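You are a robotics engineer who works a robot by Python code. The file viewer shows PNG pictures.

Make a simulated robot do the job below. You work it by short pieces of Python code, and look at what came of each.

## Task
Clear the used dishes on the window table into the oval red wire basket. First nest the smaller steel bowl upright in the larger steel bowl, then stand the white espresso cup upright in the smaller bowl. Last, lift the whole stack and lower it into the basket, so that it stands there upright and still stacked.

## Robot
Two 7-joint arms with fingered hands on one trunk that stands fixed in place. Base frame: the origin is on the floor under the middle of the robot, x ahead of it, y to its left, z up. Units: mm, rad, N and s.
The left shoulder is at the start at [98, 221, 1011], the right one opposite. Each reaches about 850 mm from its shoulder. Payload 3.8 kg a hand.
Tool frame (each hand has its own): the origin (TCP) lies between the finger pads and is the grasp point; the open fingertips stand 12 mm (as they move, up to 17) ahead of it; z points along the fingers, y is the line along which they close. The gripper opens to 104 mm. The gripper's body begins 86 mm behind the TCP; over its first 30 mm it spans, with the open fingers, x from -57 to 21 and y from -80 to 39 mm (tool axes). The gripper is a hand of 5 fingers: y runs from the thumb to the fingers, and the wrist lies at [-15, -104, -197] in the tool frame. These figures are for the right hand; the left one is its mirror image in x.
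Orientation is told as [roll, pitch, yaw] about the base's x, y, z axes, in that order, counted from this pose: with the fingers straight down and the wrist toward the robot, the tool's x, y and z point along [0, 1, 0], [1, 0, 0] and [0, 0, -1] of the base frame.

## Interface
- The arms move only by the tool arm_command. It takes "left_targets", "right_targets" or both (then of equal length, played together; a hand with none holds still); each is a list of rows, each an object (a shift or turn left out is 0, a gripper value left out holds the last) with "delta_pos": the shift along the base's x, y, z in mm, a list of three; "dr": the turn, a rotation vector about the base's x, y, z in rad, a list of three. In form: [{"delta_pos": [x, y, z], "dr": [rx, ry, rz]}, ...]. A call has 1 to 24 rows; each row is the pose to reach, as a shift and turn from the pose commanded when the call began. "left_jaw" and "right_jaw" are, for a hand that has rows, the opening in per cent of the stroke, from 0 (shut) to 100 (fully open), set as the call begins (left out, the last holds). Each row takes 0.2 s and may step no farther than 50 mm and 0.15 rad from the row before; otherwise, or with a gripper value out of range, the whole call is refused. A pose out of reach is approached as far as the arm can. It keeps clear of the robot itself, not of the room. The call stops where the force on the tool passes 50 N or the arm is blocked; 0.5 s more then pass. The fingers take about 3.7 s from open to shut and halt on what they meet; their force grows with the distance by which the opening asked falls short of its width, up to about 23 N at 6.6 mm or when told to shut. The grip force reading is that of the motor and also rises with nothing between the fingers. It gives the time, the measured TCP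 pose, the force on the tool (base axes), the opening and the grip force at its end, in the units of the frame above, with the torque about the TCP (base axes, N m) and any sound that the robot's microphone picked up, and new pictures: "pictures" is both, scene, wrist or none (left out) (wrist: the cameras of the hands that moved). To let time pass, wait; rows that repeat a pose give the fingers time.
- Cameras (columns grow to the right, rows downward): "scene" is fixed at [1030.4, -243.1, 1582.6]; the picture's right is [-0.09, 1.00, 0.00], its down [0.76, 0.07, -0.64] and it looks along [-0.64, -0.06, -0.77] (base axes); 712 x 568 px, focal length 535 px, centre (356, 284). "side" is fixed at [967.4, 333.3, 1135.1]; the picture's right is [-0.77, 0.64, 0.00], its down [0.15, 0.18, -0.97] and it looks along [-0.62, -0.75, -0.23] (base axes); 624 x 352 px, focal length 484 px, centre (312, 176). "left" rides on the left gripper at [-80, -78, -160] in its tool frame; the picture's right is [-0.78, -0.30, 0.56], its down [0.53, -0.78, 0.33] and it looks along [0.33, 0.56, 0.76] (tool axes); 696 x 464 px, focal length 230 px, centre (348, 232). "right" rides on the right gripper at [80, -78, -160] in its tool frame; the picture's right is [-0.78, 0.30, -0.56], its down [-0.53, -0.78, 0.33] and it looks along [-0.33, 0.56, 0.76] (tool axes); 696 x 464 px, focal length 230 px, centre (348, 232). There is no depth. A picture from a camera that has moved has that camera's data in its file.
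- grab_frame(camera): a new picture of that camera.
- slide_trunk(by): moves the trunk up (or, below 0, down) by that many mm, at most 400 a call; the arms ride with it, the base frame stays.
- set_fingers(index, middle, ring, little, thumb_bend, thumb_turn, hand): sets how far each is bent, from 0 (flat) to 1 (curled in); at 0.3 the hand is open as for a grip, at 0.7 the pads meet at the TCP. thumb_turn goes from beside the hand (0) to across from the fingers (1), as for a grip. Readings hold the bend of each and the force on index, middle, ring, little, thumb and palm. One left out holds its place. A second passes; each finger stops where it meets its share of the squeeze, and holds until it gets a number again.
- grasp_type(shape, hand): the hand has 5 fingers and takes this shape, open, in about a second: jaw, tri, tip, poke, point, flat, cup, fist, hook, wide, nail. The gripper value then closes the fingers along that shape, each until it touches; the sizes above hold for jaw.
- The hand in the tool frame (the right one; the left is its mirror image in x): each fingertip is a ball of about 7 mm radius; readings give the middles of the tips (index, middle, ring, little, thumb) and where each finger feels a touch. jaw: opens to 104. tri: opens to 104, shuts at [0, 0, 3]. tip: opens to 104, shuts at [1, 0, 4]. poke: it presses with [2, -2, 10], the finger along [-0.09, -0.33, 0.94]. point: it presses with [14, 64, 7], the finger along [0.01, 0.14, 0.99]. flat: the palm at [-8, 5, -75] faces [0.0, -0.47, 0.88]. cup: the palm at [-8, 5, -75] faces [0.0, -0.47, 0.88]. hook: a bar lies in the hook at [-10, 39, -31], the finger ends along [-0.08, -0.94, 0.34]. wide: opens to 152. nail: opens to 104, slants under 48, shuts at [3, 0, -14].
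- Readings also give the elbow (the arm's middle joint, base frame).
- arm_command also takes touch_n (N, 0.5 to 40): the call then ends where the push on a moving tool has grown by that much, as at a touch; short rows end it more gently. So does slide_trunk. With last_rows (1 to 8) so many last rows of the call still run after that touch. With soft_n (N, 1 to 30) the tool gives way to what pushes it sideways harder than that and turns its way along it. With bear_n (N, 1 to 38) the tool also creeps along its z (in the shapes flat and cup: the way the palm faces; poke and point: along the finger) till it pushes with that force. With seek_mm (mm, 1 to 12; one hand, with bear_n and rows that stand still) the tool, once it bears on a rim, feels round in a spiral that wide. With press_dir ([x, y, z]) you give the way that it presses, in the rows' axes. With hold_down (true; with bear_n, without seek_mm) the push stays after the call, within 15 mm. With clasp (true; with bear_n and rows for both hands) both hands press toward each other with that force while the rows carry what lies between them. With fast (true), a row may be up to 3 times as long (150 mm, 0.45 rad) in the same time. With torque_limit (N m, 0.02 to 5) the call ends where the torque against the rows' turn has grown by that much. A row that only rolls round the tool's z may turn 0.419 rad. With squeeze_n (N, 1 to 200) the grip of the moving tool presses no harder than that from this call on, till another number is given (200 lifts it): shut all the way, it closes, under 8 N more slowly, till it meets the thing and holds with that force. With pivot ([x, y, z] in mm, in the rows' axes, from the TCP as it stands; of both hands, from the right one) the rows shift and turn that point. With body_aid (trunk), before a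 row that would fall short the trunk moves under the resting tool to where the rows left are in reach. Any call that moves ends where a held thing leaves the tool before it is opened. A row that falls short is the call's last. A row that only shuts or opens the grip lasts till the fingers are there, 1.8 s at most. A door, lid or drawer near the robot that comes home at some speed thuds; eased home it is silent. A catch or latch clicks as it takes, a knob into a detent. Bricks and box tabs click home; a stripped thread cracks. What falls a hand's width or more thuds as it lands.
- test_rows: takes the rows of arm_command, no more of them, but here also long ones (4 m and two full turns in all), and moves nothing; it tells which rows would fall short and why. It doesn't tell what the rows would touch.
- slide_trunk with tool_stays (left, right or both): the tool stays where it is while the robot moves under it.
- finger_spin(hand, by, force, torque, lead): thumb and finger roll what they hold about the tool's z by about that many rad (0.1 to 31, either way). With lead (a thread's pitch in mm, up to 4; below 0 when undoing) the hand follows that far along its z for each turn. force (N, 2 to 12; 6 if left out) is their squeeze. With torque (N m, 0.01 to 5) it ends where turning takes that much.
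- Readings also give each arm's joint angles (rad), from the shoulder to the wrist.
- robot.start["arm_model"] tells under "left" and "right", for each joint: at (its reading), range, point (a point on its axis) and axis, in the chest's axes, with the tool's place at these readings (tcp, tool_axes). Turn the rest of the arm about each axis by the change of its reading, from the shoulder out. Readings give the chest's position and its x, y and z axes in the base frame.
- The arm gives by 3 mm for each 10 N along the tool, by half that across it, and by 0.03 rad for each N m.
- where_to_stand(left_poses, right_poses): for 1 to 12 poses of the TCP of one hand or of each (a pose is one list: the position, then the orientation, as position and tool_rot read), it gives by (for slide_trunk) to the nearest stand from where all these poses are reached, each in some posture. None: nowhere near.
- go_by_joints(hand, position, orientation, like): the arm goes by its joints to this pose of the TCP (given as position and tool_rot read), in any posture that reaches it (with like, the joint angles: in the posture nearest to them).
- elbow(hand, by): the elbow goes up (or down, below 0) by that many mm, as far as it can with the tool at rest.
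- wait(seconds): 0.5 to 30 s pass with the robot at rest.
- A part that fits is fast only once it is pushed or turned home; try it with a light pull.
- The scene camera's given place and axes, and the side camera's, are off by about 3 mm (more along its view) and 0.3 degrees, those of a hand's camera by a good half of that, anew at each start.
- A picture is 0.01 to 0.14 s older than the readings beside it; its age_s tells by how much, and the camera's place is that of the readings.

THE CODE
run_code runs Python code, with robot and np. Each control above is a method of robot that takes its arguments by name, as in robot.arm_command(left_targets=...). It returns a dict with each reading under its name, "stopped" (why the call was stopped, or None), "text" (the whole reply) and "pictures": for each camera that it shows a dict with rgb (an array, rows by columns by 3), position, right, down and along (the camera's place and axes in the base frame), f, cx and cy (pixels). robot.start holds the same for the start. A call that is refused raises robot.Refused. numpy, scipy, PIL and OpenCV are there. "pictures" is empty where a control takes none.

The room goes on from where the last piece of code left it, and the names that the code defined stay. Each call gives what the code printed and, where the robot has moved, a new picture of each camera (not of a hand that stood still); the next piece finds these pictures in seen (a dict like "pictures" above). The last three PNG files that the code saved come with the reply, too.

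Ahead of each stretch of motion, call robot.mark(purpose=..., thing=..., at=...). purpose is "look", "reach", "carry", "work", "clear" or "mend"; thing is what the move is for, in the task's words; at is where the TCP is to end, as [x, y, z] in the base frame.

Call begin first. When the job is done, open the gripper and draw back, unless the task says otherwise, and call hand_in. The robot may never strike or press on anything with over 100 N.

Request:
begin()

```text
The code runs in /workdir/runs/start0.
t: 0.0
left_position: [513.7, -68.0, 1062.6]
left_tool_rot: [-0.002, 0.0, 0.001]
left_contact_force: [-0.2, -0.4, -0.2]
left_torque: [0.0, 0.02, 0.01]
left_gripper_width: 103.7
left_finger_force: 0.1
left_shape: jaw
left_bend: [0.3, 0.3, 0.3, 0.3, 0.3, 0.97]
left_finger forces: [0.0, 0.1, 0.0, 0.0, 0.0, 0.1]
left_fingertips: [[-6.5, 58.2, 3.1], [11.3, 59.1, 5.0], [28.7, 60.2, -0.9], [43.2, 57.3, -19.2], [0.7, -59.2, 1.2]]
left_joint angles: [2.077, 0.089, -1.025, 1.553, 1.056, -2.011, 1.216]
left_elbow: [380.1, 222.3, 1082.4]
right_position: [341.6, -518.2, 1087.5]
right_tool_rot: [0.001, 0.0, 0.0]
right_contact_force: [-0.6, 0.0, 0.6]
right_torque: [0.0, -0.01, 0.0]
right_gripper_width: 103.7
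right_finger_force: 0.1
right_shape: jaw
right_bend: [0.3, 0.3, 0.3, 0.3, 0.3, 0.97]
right_finger forces: [0.0, 0.0, 0.0, 0.0, 0.0, 0.0]
right_fingertips: [[6.1, 57.3, 3.0], [-11.0, 59.6, 4.3], [-28.1, 59.5, -0.1], [-42.7, 56.8, -18.8], [-0.2, -59.0, 2.6]]
right_joint angles: [-0.279, 1.396, 1.682, 1.775, 1.606, -2.011, 0.035]
right_elbow: [81.3, -513.4, 995.2]
trunk travel left (down, up): [-108.0, 349.0]
chest position: [60.7, 0.7, 1023.4]
chest axes: [[0.9503, 0.0, -0.3112], [0.0, 1.0, 0.0001], [0.3112, -0.0001, 0.9503]]
at 0 s; pictures: scene, right, left, side
```

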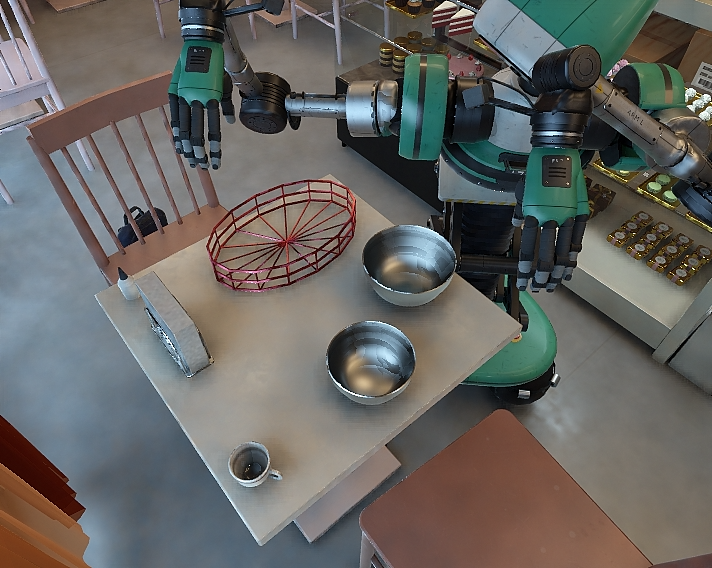

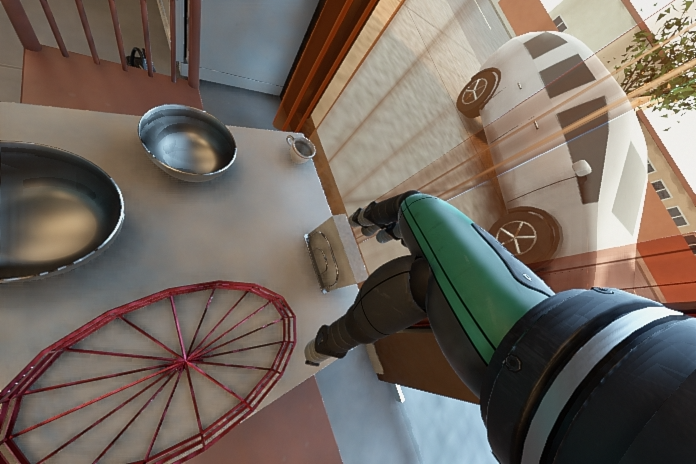

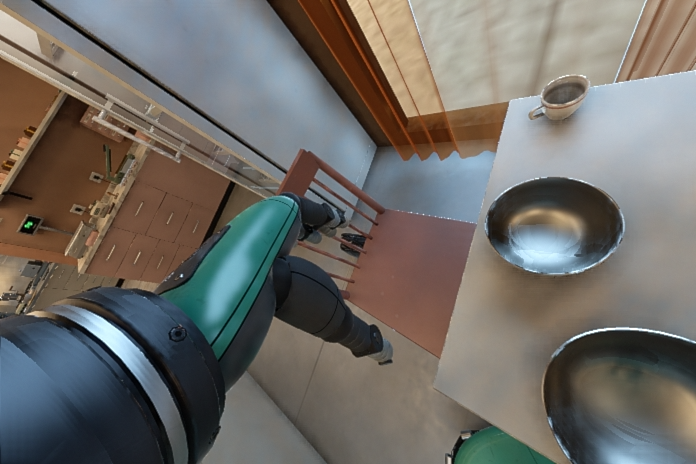

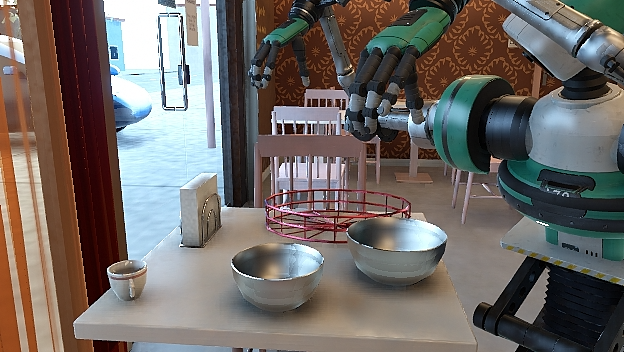

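```python
import numpy as np, cv2, json
from PIL import Image
S=robot.start
print(S.keys())
P0=S['pictures']
for k,v in P0.items():
    print(k,{a:(b if a!='rgb' else b.shape) for a,b in v.items()})
print(json.dumps(S['arm_model'],default=lambda o:np.array(o).tolist()))
def crop(p,x0,y0,x1,y1,s,name,grid=20):
    im=p['rgb'] if isinstance(p,dict) else p
    c=cv2.resize(np.ascontiguousarray(im[y0:y1,x0:x1]),None,fx=s,fy=s,interpolation=cv2.INTER_CUBIC)
    if grid:
        for x in range((x0//grid+1)*grid,x1,grid):
            X=int((x-x0+0.5)*s); cv2.line(c,(X,0),(X,8),(255,255,0),1); cv2.putText(c,str(x),(X-12,20),0,0.4,(255,255,0),1)
        for y in range((y0//grid+1)*grid,y1,grid):
            Y=int((y-y0+0.5)*s); cv2.line(c,(0,Y),(8,Y),(255,255,0),1); cv2.putText(c,str(y),(10,Y+4),0,0.4,(255,255,0),1)
    Image.fromarray(c).save(name)
crop(P0['scene'],300,200,480,420,5,'a.png')
crop(P0['side'],210,170,470,330,5,'b.png')
crop(P0['scene'],190,160,380,310,6,'c.png')
```

```text
dict_keys(['stopped', 'text', 't', 'left_position', 'left_tool_rot', 'left_contact_force', 'left_torque', 'left_gripper_width', 'left_finger_force', 'left_shape', 'left_bend', 'left_finger forces', 'left_fingertips', 'left_joint angles', 'left_elbow', 'right_position', 'right_tool_rot', 'right_contact_force', 'right_torque', 'right_gripper_width', 'right_finger_force', 'right_shape', 'right_bend', 'right_finger forces', 'right_fingertips', 'right_joint angles', 'right_elbow', 'trunk travel left (down, up)', 'chest position', 'chest axes', 'pictures', 'arm_model'])
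scene {'position': array([1030.4, -243.1, 1582.6]), 'right': array([-0.094 ,  0.9956,  0.    ]), 'down': array([ 0.7619,  0.072 , -0.6436]), 'along': array([-0.6408, -0.0605, -0.7653]), 'f': 534.9, 'cx': 356.0, 'cy': 284.0, 'age_s': 0.082, 'rgb': (568, 712, 3)}
right {'position': array([ 263.6, -438.3, 1249.2]), 'right': array([ 0.2971, -0.7765,  0.5556]), 'down': array([-0.7768, -0.535 , -0.3322]), 'along': array([ 0.5553, -0.3329, -0.7622]), 'f': 229.9, 'cx': 348.0, 'cy': 232.0, 'age_s': 0.076, 'rgb': (464, 696, 3)}
left {'position': array([ 438. , -149.6, 1221.2]), 'right': array([-0.2955, -0.7767, -0.5563]), 'down': array([-0.7776,  0.5338, -0.3321]), 'along': array([ 0.555 ,  0.3345, -0.7617]), 'f': 229.9, 'cx': 348.0, 'cy': 232.0, 'age_s': 0.072, 'rgb': (464, 696, 3)}
side {'position': array([ 967.4,  333.3, 1135.1]), 'right': array([-0.771 ,  0.6368,  0.    ]), 'down': array([ 0.148 ,  0.1792, -0.9726]), 'along': array([-0.6194, -0.7499, -0.2324]), 'f': 483.6, 'cx': 312.0, 'cy': 176.0, 'age_s': 0.079, 'rgb': (352, 624, 3)}
{"left": {"at": [2.07694, 0.08971, -1.02451, 1.55264, 1.05558, -2.0101, 1.21719], "range": [[-1.15192, 2.96706], [-0.40143, 2.56563], [-2.56563, 2.56563], [0.03491, 2.51327], [-2.86234, 2.86234], [-2.00713, 2.00713], [-3.00197, 3.00197]], "point": [[39.6, 152.2, 0.2], [39.6, 221.2, 0.1], [115.9, 229.1, 42.5], [288.5, 222.2, 155.8], [296.6, 136.2, 222.3], [258.9, -53.2, 333.9], [304.0, -53.1, 302.4]], "axis": [[0.0, -1.0, 0.0001], [-0.485, 0.0001, 0.8745], [-0.871, -0.0896, -0.4831], [0.4551, -0.5176, -0.7246], [0.1692, 0.8492, -0.5003], [-0.5364, -0.3465, -0.7695], [-0.8203, -0.0004, 0.572]], "slides": [false, false, false, false, false, false, false], "tcp": [419.5, -68.1, 178.9], "tool_axes": [[-0.0004, 1.0, 0.0], [0.9504, 0.0004, 0.3109], [0.3109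, 0.0002, -0.9504]]}, "right": {"at": [-0.27925, 1.39574, 1.68302, 1.7757, 1.60483, -2.0101, 0.03403], "range": [[-1.15192, 2.96706], [-0.40143, 2.56563], [-2.56563, 2.56563], [0.03491, 2.51327], [-2.86234, 2.86234], [-2.00713, 2.00713], [-3.00197, 3.00197]], "point": [[39.6, -151.9, 0.2], [39.6, -221.0, 0.2], [35.4, -307.2, -14.4], [30.4, -513.6, -19.9], [47.6, -539.9, 84.5], [85.1, -533.0, 304.3], [130.2, -533.0, 272.8]], "axis": [[0.0, -1.0, 0.0001], [-0.9614, 0.0001, 0.2753], [-0.048, -0.9847, -0.1673], [-0.9857, 0.0196, 0.1675], [0.1681, 0.0311, 0.9853], [0.0195, -0.9994, 0.0282], [0.8205, -0.0001, -0.5716]], "slides": [false, false, false, false, false, false, false], "tcp": [245.8, -518.0, 149.3], "tool_axes": [[0.0, 1.0, -0.0002], [0.9503, 0.0001, 0.3113], [0.3113, -0.0002, -0.9503]]}}
at 0 s; pictures: a.png, b.png, c.png
```

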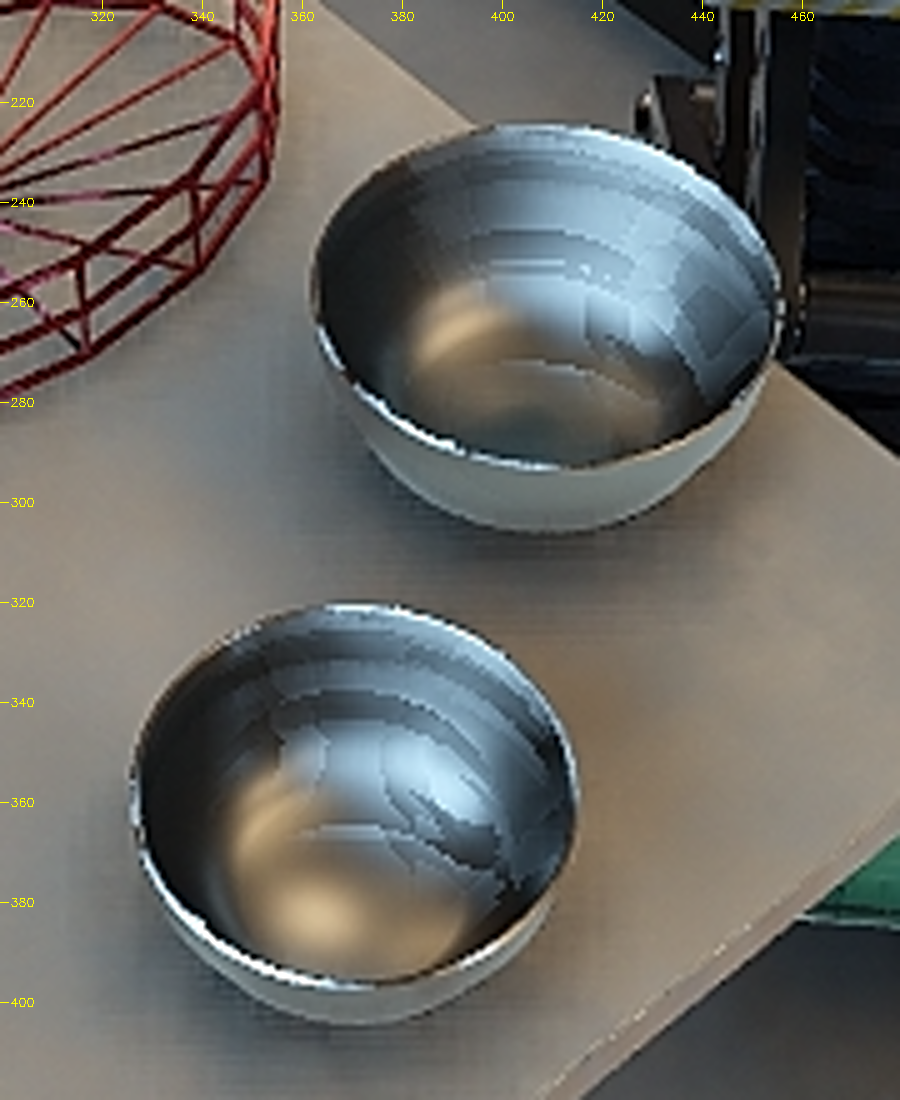

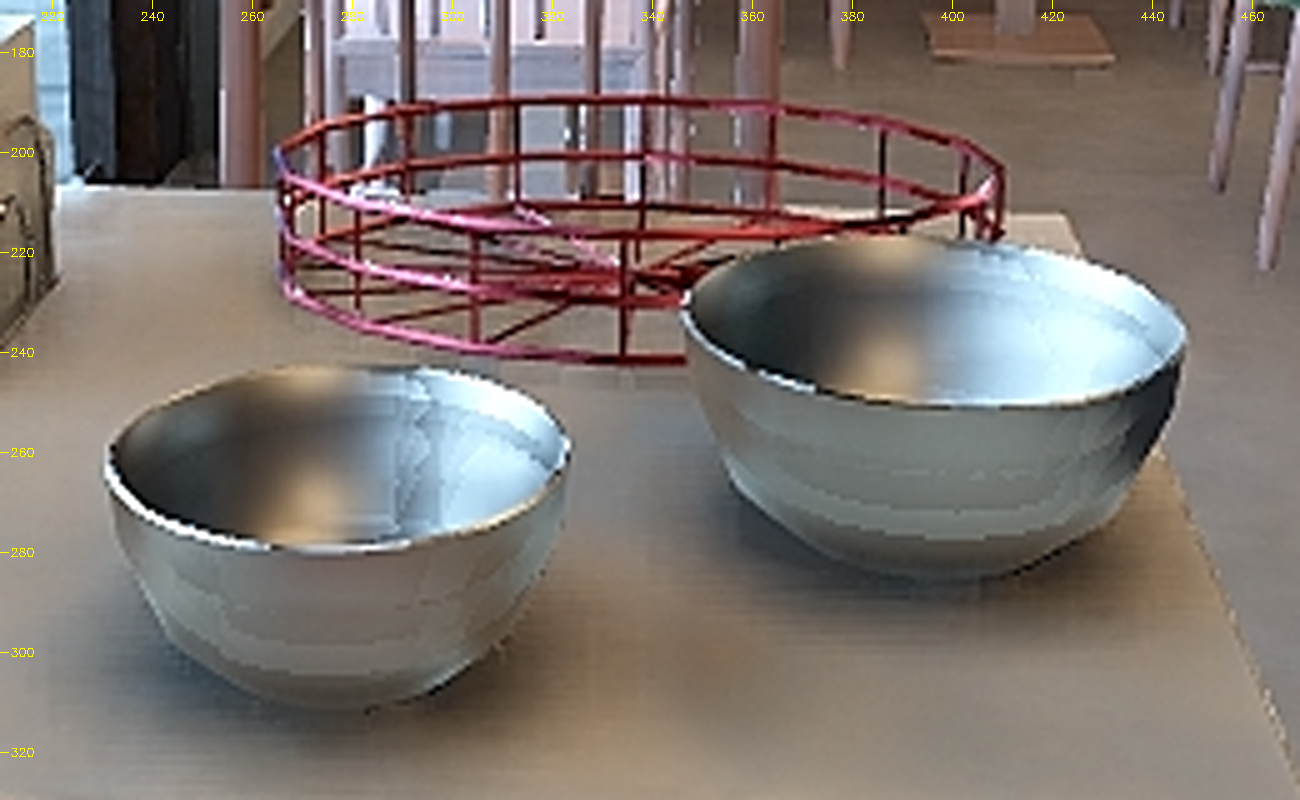

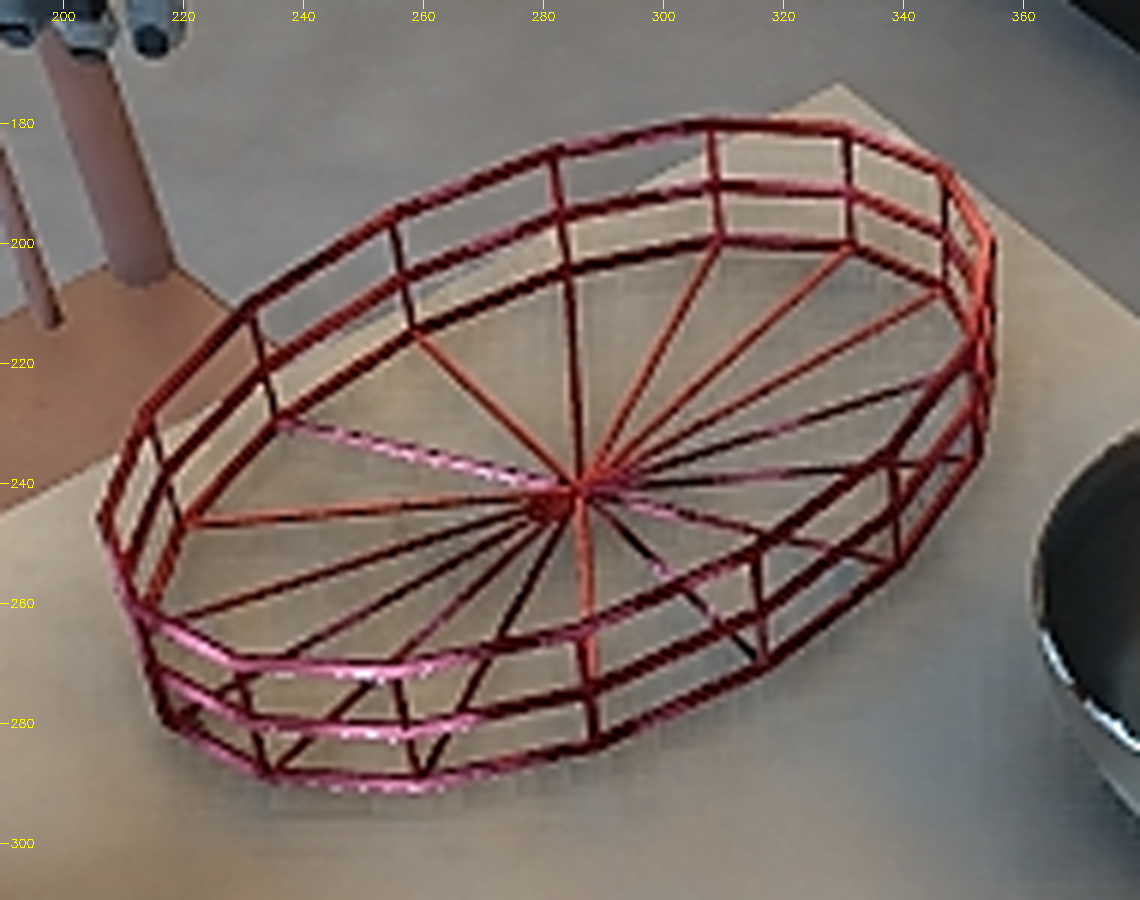

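```python
crop(P0['scene'],215,430,295,500,10,'a.png',10)
crop(P0['side'],90,245,170,315,10,'b.png',10)
crop(P0['left'],470,60,650,290,5,'c.png')
```

```text
at 0 s; pictures: a.png, b.png, c.png
```

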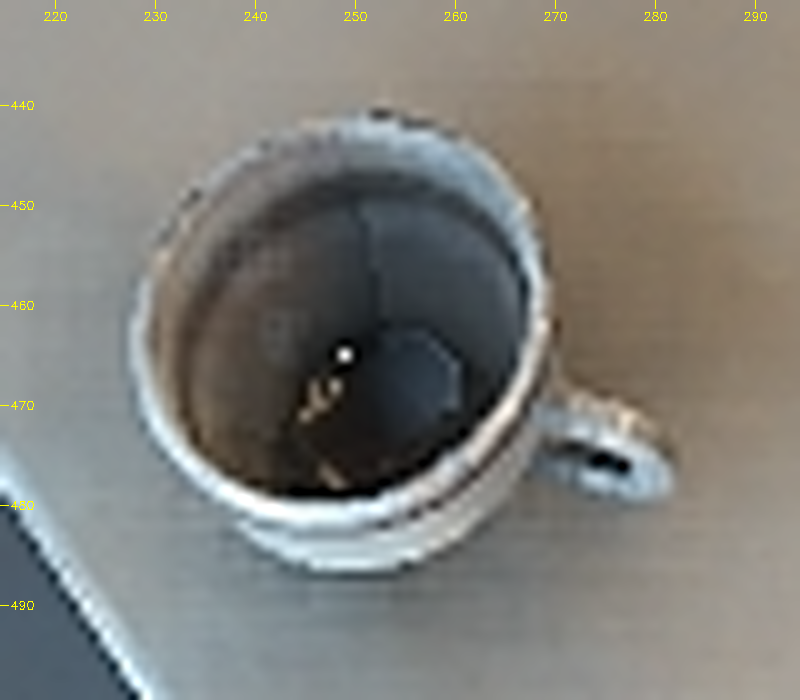

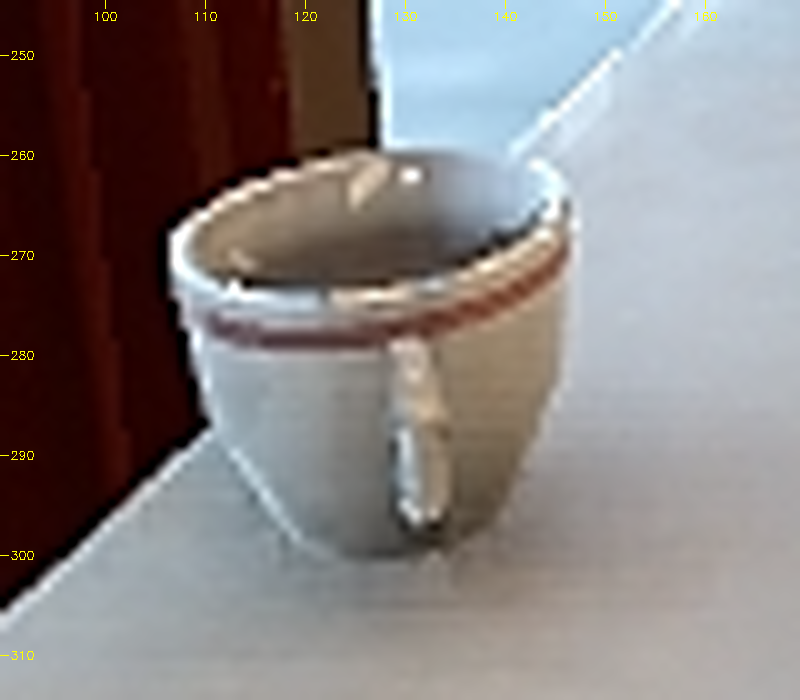

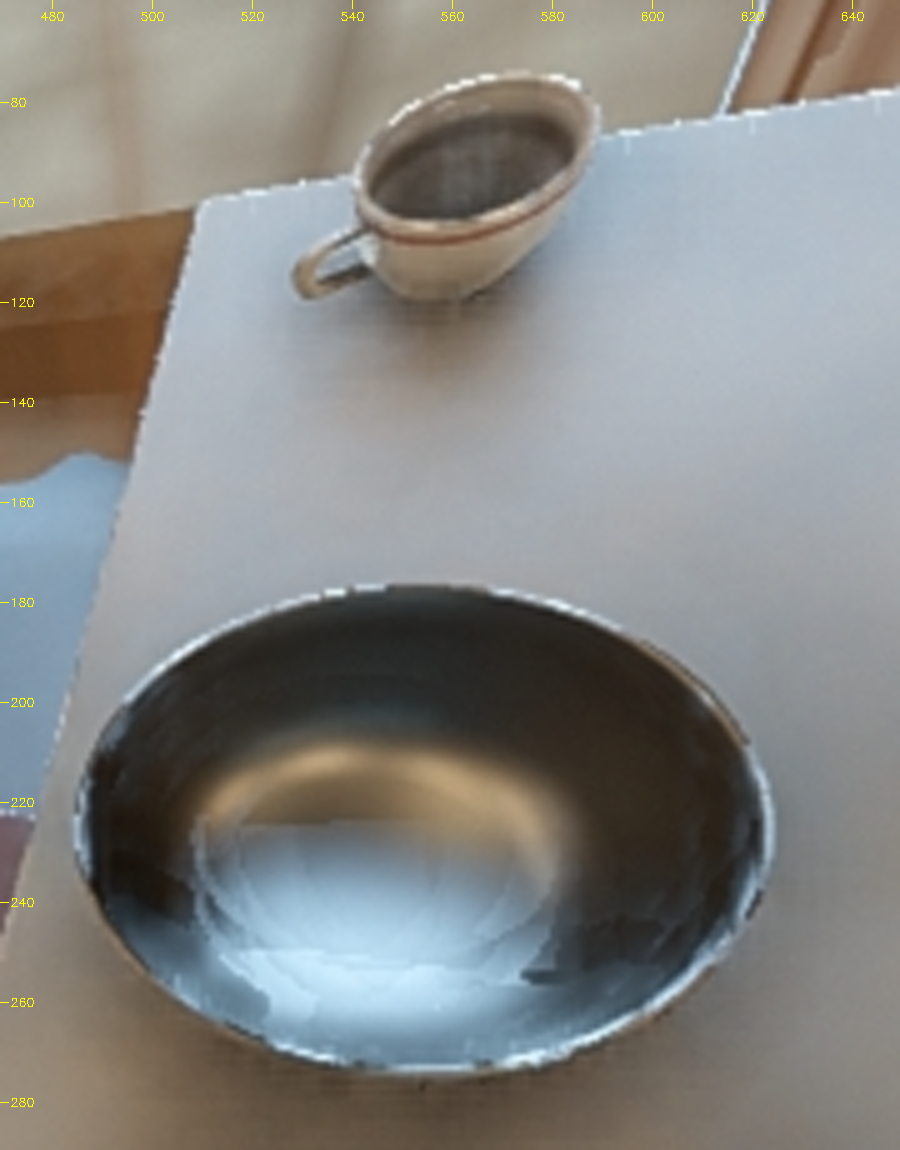

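```python
from scipy.optimize import least_squares
from scipy.spatial.transform import Rotation as Rot
def ray(p,u,v):
    d=np.array(p['along'])+np.array(p['right'])*(u-p['cx'])/p['f']+np.array(p['down'])*(v-p['cy'])/p['f']
    return np.array(p['position'],float),d/np.linalg.norm(d)
def proj(p,X):
    d=np.atleast_2d(X)-p['position']; z=d@p['along']
    return np.c_[p['cx']+p['f']*(d@p['right'])/z,p['cy']+p['f']*(d@p['down'])/z]
def onz(p,u,v,z):
    o,d=ray(p,u,v); return o+d*(z-o[2])/d[2]
def tri(obs):
    A=np.zeros((3,3));b=np.zeros(3)
    for p,u,v in obs:
        o,d=ray(p,u,v);M=np.eye(3)-np.outer(d,d);A+=M;b+=M@o
    X=np.linalg.solve(A,b)
    return X,[np.round(proj(p,X)[0]-[u,v],1) for p,u,v in obs]
def cp(pts,x0,y0,s): return np.array(pts,float)/s+[x0,y0]
def circ(c,n=360):
    t=np.linspace(0,2*np.pi,n);return np.c_[c[0]+c[3]*np.cos(t),c[1]+c[3]*np.sin(t),np.full(n,c[2])]
def dcurve(q,pts):
    a=q[:-1];b=q[1:];ab=b-a
    out=[]
    for x in pts:
        t=np.clip(((x-a)*ab).sum(1)/(ab*ab).sum(1),0,1);d=np.linalg.norm(a+ab*t[:,None]-x,axis=1);i=d.argmin()
        out.append(d[i]*np.sign(ab[i,0]*(x-a[i])[1]-ab[i,1]*(x-a[i])[0]))
    return np.array(out)
def fitc(obs,c0):
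    f=lambda c:np.concatenate([dcurve(proj(p,circ(c)),pts) for p,pts in obs])
    r=least_squares(f,c0);return r.x,np.round(r.fun,1)
sc,sd,lf,rt=P0['scene'],P0['side'],P0['left'],P0['right']
big=[(sc,cp([(310,290),(345,205),(420,146),(530,123),(640,140),(730,195),(781,290),(750,390),(660,452),(560,472),(450,455),(360,398)],300,200,5)),
     (sd,cp([(682,310),(740,265),(900,236),(1050,250),(1150,288),(1188,335),(1130,387),(960,408),(800,392),(710,352)],210,170,5))]
small=[(sc,cp([(130,790),(165,695),(250,625),(350,602),(450,622),(540,690),(579,790),(550,895),(460,965),(350,991),(250,970),(165,900)],300,200,5)),
     (sd,cp([(105,465),(160,402),(320,365),(450,372),(540,405),(572,450),(510,515),(340,553),(200,537),(125,502)],210,170,5)),
     (lf,cp([(75,830),(120,705),(250,617),(420,583),(600,615),(730,705),(775,830),(720,965),(580,1052),(430,1078),(270,1050),(130,965)],470,60,5))]
cup=[(sc,cp([(130,350),(175,215),(260,140),(370,115),(480,155),(548,280),(520,400),(430,490),(310,530),(190,480)],215,430,10)),
     (sd,cp([(168,250),(230,188),(380,150),(520,158),(570,200),(500,270),(330,308),(210,295)],90,245,10)),
     (lf,cp([(354,190),(400,115),(510,72),(580,82),(601,120),(560,190),(450,230),(375,222)],470,60,5))]
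B,r=fitc(big,[400,-170,830,80]);print(B,r)
Sm,r=fitc(small,[550,-250,830,70]);print(Sm,r)
C,r=fitc(cup,[700,-400,810,30]);print(C,r)
print('corner near cup',tri([(sc,261,544),(sd,74,323),(lf,509.5,100.3)]))
print('corner left',tri([(sc,522,325),(sd,477,345),(lf,433.5,387)]))
print('corner basket',tri([(sc,330,174),(sd,423,213)]))
print('basket hub',tri([(sc,286.5,241.7),(rt,186,362)]))
crop(P0['right'],0,90,360,464,3,'a.png')
crop(P0['side'],60,190,260,350,6,'b.png')
crop(P0['left'],420,300,696,464,4,'c.png')
```

```text
[ 325.40968512 -207.03515722  831.75088106   90.03527814] [ 0.4 -0.9 -0.2 -0.   0.3 -0.  -0.3 -0.5 -0.2  0.7  1.3  0.9 -0.8 -1.5
  0.2  0.9  0.8  0.4 -0.5 -0.8  0.3 -0.3]
[ 546.87962251 -264.52643336  820.51887591   74.90600869] [-0.4 -1.5 -1.1 -0.5 -0.4 -0.2  0.5  1.2  0.9  1.8  1.9  0.8 -0.9  0.3
  0.6  0.9  1.1  1.  -0.5 -0.3 -0.9 -1.1 -1.1 -0.8 -1.1 -0.5  0.1  0.6
  0.1  0.2 -0.1  0.1 -0.5 -0.3]
[ 733.73831754 -431.63858149  801.4996057    31.39621353] [-0.1 -1.  -1.1 -1.4 -1.5 -0.4  0.5  0.9  1.9  0.9 -1.1  1.   1.3  1.7
  1.6 -0.2 -1.1 -1.9 -1.  -1.4 -0.6  0.1  0.2  1.4  0.8  0.7]
corner near cup (array([ 828.85955954, -401.81744397,  748.58013162]), [array([-0.7, -4.1]), array([-2.4,  1.8]), array([-1.3,  0.3])])
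corner left (array([405.51531521,  14.5492124 , 748.02368445]), [array([-1.2,  0.6]), array([-0.5, -0.3]), array([-1.4,  1.3])])
corner basket (array([ -13.82802467, -405.31642253,  750.48077947]), [array([ 0.2, -0.5]), array([-0.4,  0.3])])
basket hub (array([ 228.92705437, -470.84751581,  751.34102325]), [array([-0.1, -0. ]), array([-0.1, -0. ])])
at 0 s; pictures: a.png, b.png, c.png
```

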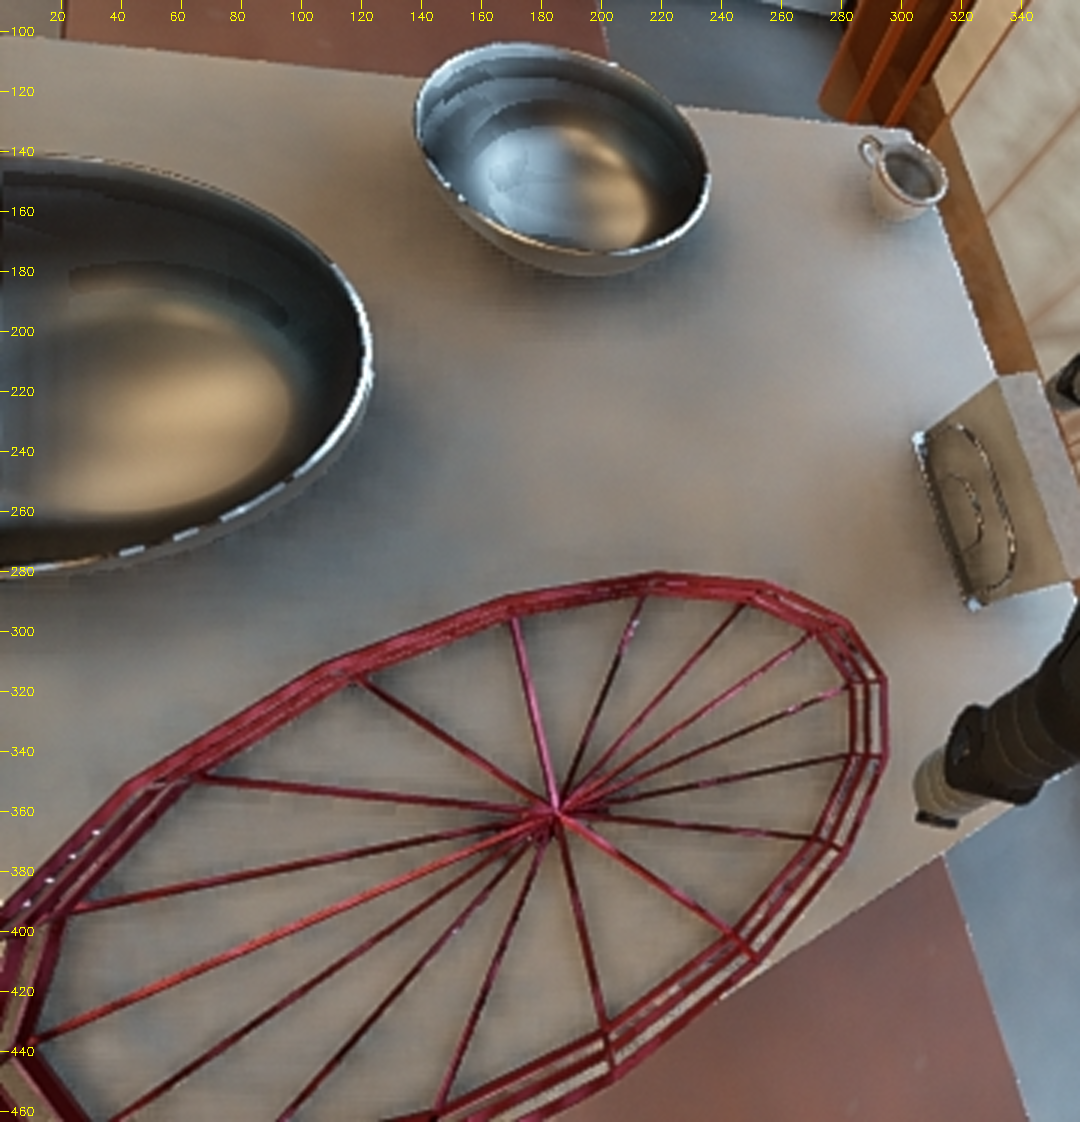

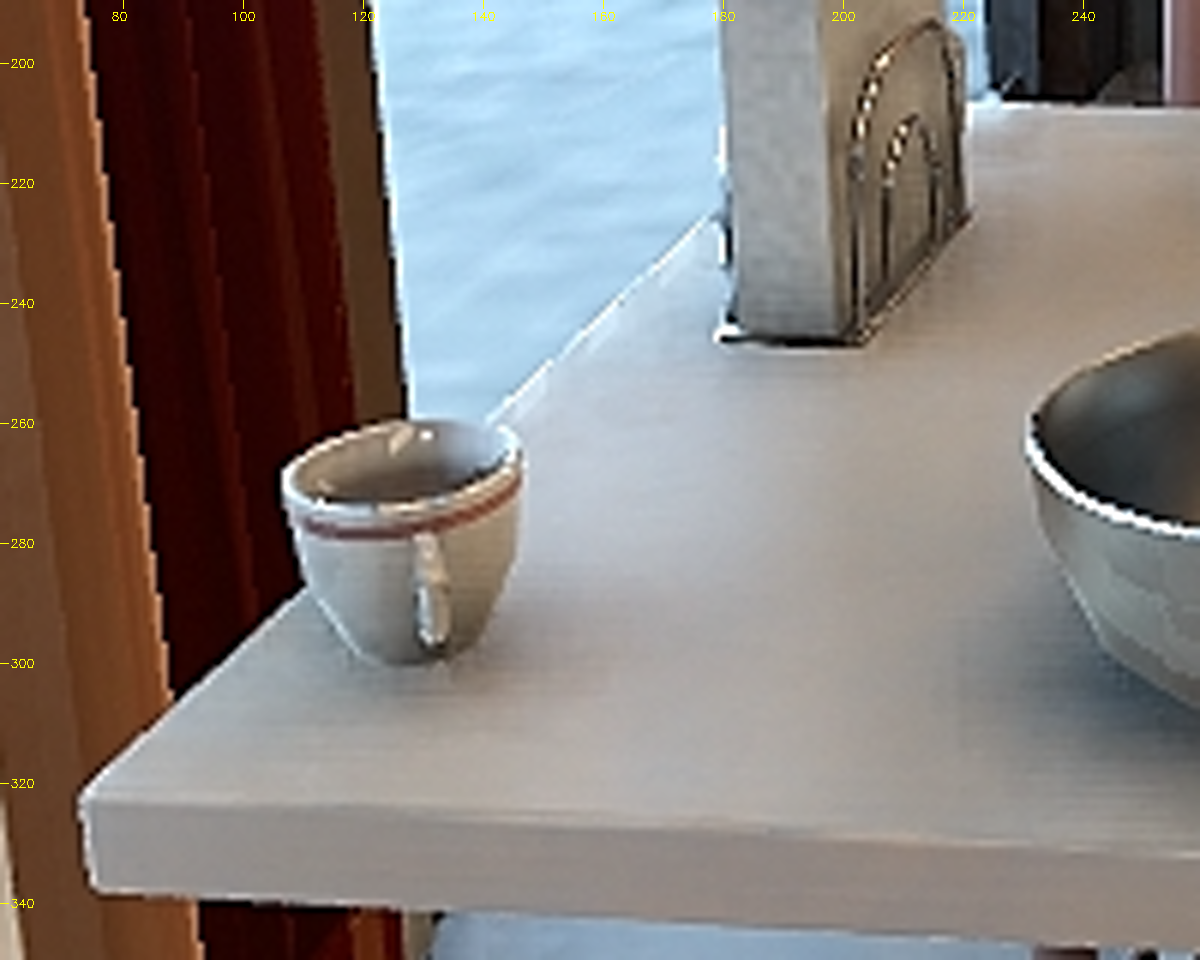

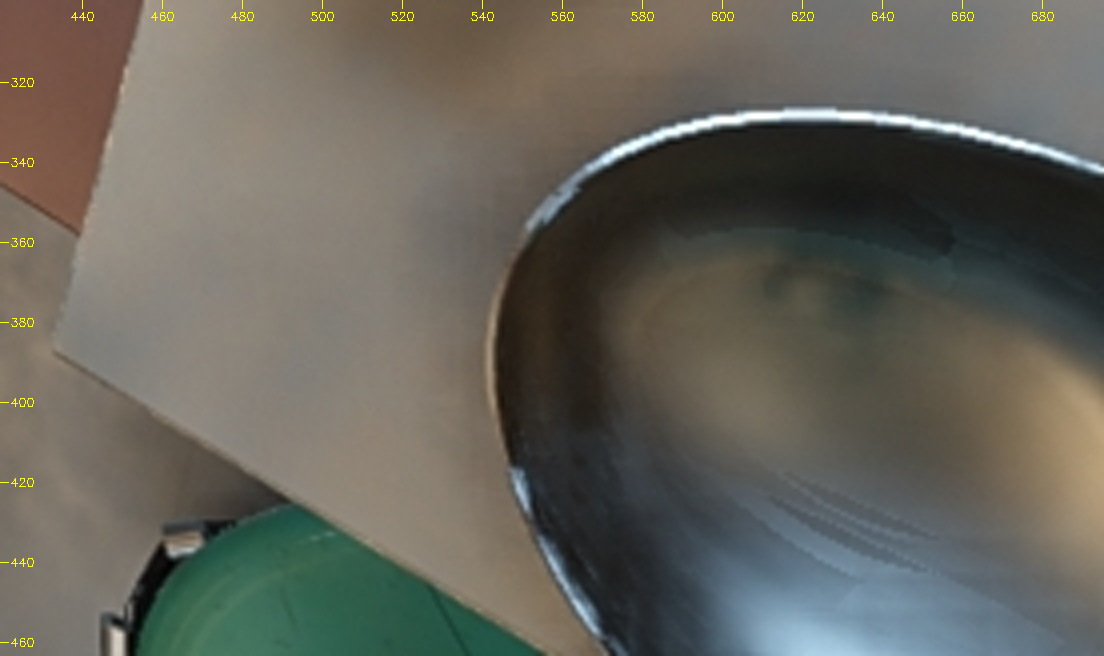

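```python
big+= [(lf,cp([(604,652),(545,550),(505,460),(486,360),(500,275),(560,185),(680,122),(820,107),(960,124),(1095,162)],420,300,4)),
       (rt,cp([(20,152),(140,163),(250,200),(335,265),(373,360),(345,432),(260,505),(140,555),(20,573)],0,90,3))]
small+=[(rt,cp([(414,122),(440,65),(510,42),(610,62),(680,112),(711,182),(680,238),(600,256),(510,235),(440,178)],0,90,3))]
cup+=[(rt,cp([(877,160),(900,142),(930,152),(947,182),(925,205),(893,192)],0,90,3))]
pts=[[(sc,260,544.5),(sd,73.5,323.3),(lf,509.5,100.3),(rt,302.5,133)],[(sc,522,325),(sd,477,345),(lf,433.3,387.3)],[(sc,330,174),(sd,423,213)],[(sc,286.5,241.7),(rt,185.7,361.7)]]
pts[0]=pts[0][1:]
names=['scene','side','left','right']
def adj(p,x):
    R=Rot.from_rotvec(x[3:]).as_matrix();q=dict(p);q['position']=p['position']+x[:3]
    for k in('right','down','along'):q[k]=R@p[k]
    return q
def F(x):
    cams={id(P0[n]):adj(P0[n],x[i*6:i*6+6]) for i,n in enumerate(names)}
    res=[]
    for i,n in enumerate(names):
        s=1 if i<2 else .6
        res+=[x[i*6:i*6+3]/(2.5*s),x[i*6+3:i*6+6]/(0.004*s)]
    for j,o in enumerate([big,small,cup]):
        c=x[24+4*j:28+4*j]
        res+=[dcurve(proj(cams[id(p)],circ(c,120)),q)/0.4 for p,q in o]
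    for j,o in enumerate(pts):
        X=x[36+3*j:39+3*j]
        res+=[(proj(cams[id(p)],X)[0]-[u,v])/0.8 for p,u,v in o]
    res+=[np.array([x[38]-x[41],x[38]-x[44]])/0.5]
    return np.concatenate(res)
x0=np.r_[np.zeros(24),B,Sm,C,829,-402,749,405,14,749,-14,-405,750,229,-471,752]
r=least_squares(F,x0,x_scale=np.r_[np.tile([1,1,1,.002,.002,.002],4),np.ones(24)]);x=r.x
np.set_printoptions(precision=3,suppress=True,linewidth=150)
print(x[:24].reshape(4,6));print(x[24:36].reshape(3,4));print(x[36:].reshape(4,3),r.cost)
B,Sm,C=x[24:36].reshape(3,4)
CAL={n:x[i*6:i*6+6] for i,n in enumerate(names)}
A0={n:adj(P0[n],CAL[n]) for n in names}
bot=cp([(718,243),(850,246),(945,288),(978,458),(898,562),(765,662),(595,742),(422,782),(270,775),(168,718),(185,525),(275,422),(413,332),(567,270)],190,160,6)
top=cp([(710,124),(846,130),(944,172),(985,330),(890,452),(755,548),(580,632),(395,668),(238,662),(133,603),(148,412),(250,308),(393,215),(553,155)],190,160,6)
hub=x[45:48]
for b,t in zip(bot,top):
    X=onz(A0['scene'],*b,753);print(X[:2],np.linalg.norm(X[:2]-hub[:2]).round(1),np.degrees(np.arctan2(*(X-hub)[1::-1])).round(0),[onz(A0['scene'],*t,z)[:2] for z in (805,812)])
def over(p,curves,x0,y0,x1,y1,s,name):
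    c=cv2.resize(np.ascontiguousarray(p['rgb'][y0:y1,x0:x1]),None,fx=s,fy=s,interpolation=cv2.INTER_CUBIC)
    for cu in curves:
        q=(proj(p,cu)-[x0,y0])*s
        if len(q)==1: cv2.circle(c,tuple(int(a) for a in q[0]),3,(0,255,0),-1)
        else: cv2.polylines(c,[q.astype(np.int32)],False,(0,255,0),1)
    Image.fromarray(c).save(name)
over(A0['side'],[circ(B),circ(Sm),circ(C)],90,200,470,330,4,'a.png')
# silhouettes -> radius at depth
def sil(p,c,pp):
    for u,v in pp:
        o,d=ray(p,u,v)
        zs=np.arange(c[2],745,-5.);yield [np.linalg.norm((o+d*(z-o[2])/d[2])[:2]-c[:2]) for z in zs]
for nm,c,pp in [('big',B,cp([(688,350),(700,400),(715,445),(730,483),(770,522),(820,554),(880,574),(950,581),(1010,574),(1070,546),(1120,508),(1150,455),(1175,400)],210,170,5)),
  ('small',Sm,cp([(110,510),(125,565),(148,612),(170,648),(215,680),(270,703),(340,711),(400,703),(450,680),(500,642),(535,580),(560,520)],210,170,5)),
  ('cup',C,cp([(175,310),(190,370),(212,430),(250,490),(300,540),(380,560),(470,540),(505,490),(545,410),(567,330),(572,260)],90,245,10))]:
    print(nm,np.array(list(sil(A0['side'],c,pp))).min(0).round(1))
print('handle',tri([(A0['scene'],282.3,478.5),(A0['side'],132.5,290),(A0['left'],528.5,116),(A0['right'],287.5,136.5)]))
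```

```text
[[-2.688  1.381 -0.106 -0.006 -0.003 -0.   ]
 [ 1.503  1.152 -0.754  0.001 -0.002  0.004]
 [ 0.402 -0.306  2.63   0.001  0.    -0.002]
 [ 0.025 -0.606 -2.32  -0.005  0.001  0.   ]]
[[ 324.029 -210.704  827.022   90.281]
 [ 547.884 -266.976  817.565   75.353]
 [ 734.523 -435.262  798.811   31.469]]
[[ 830.553 -406.579  745.312]
 [ 406.329   13.662  745.176]
 [ -15.011 -410.087  745.332]
 [ 228.686 -473.626  750.157]] 65.20388157082971
[  94.4   -443.282] 137.7 167.0 [array([  86.486, -443.696]), array([  94.961, -441.878])]
[  91.703 -392.021] 159.4 149.0 [array([  85.566, -392.135]), array([  94.049, -390.781])]
[ 112.467 -352.839] 167.6 134.0 [array([ 106.478, -352.868]), array([ 114.772, -351.867])]
[ 202.553 -331.342] 144.7 100.0 [array([ 190.507, -329.471]), array([ 198.044, -328.681])]
[ 256.635 -354.5  ] 122.4 77.0 [array([ 254.033, -355.991]), array([ 260.998, -354.962])]
[ 307.534 -394.825] 111.5 45.0 [array([ 302.809, -395.621]), array([ 309.336, -394.235])]
[ 348.265 -446.993] 122.5 13.0 [array([ 345.084, -447.118]), array([ 351.23 , -445.268])]
[ 370.618 -501.618] 144.7 -11.0 [array([ 365.768, -503.914]), array([ 371.728, -501.553])]
[ 372.148 -553.038] 164.0 -29.0 [array([ 367.707, -555.133]), array([ 373.65 , -552.311])]
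[ 350.586 -593.637] 171.1 -45.0 [array([ 345.375, -595.917]), array([ 351.518, -592.728])]
[ 261.019 -611.069] 141.2 -77.0 [array([ 257.052, -614.571]), array([ 263.99 , -611.214])]
[ 206.579 -591.366] 119.8 -101.0 [array([ 201.866, -592.137]), array([ 209.301, -588.982])]
[ 154.395 -550.777] 107.1 -134.0 [array([ 147.956, -551.912]), array([ 155.877, -549.119])]
[ 114.876 -498.929] 116.6 -167.0 [array([ 109.378, -499.49 ]), array([ 117.646, -497.169])]
big [97.4 92.6 89.5 88.1 87.3 87.1 84.5 83.3 80.6 79.7 77.9 75.7 72.3 68.5 62.4 57.6 50.8]
small [81.5 77.6 75.1 74.2 72.4 71.8 71.  67.5 64.9 63.7 63.3 58.5 54.8 48.7 42.9]
cup [37.5 32.4 30.8 31.8 29.7 29.1 27.5 25.  23.6 21.1 17. ]
handle (array([ 746.412, -384.576,  780.341]), [array([ 0. , -1.5]), array([-0.7,  0.9]), array([-0.3, -0.3]), array([-0.,  0.])])
at 0 s; pictures: a.png
```

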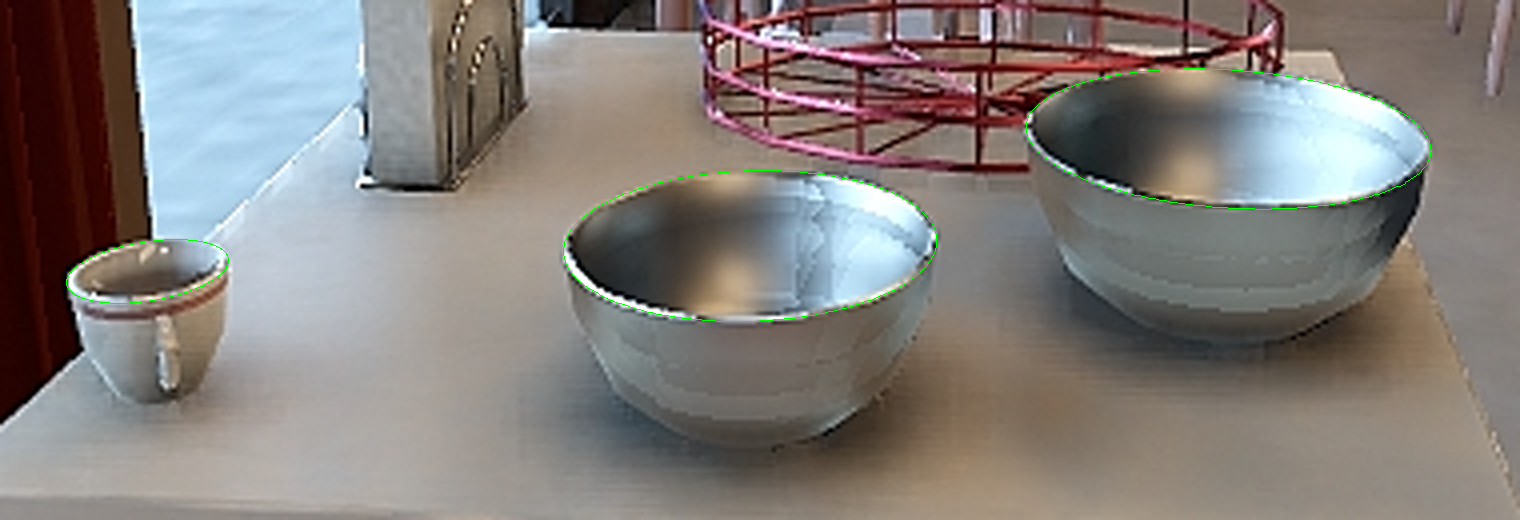

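```python
crop(P0['side'],235,0,455,150,6,'a.png')
crop(P0['right'],290,170,500,380,5,'b.png')
crop(P0['left'],220,170,420,380,5,'c.png')
print([m for m in dir(robot) if not m.startswith('_')])
```

```text
['Refused', 'start']
at 0 s; pictures: a.png, b.png, c.png
```

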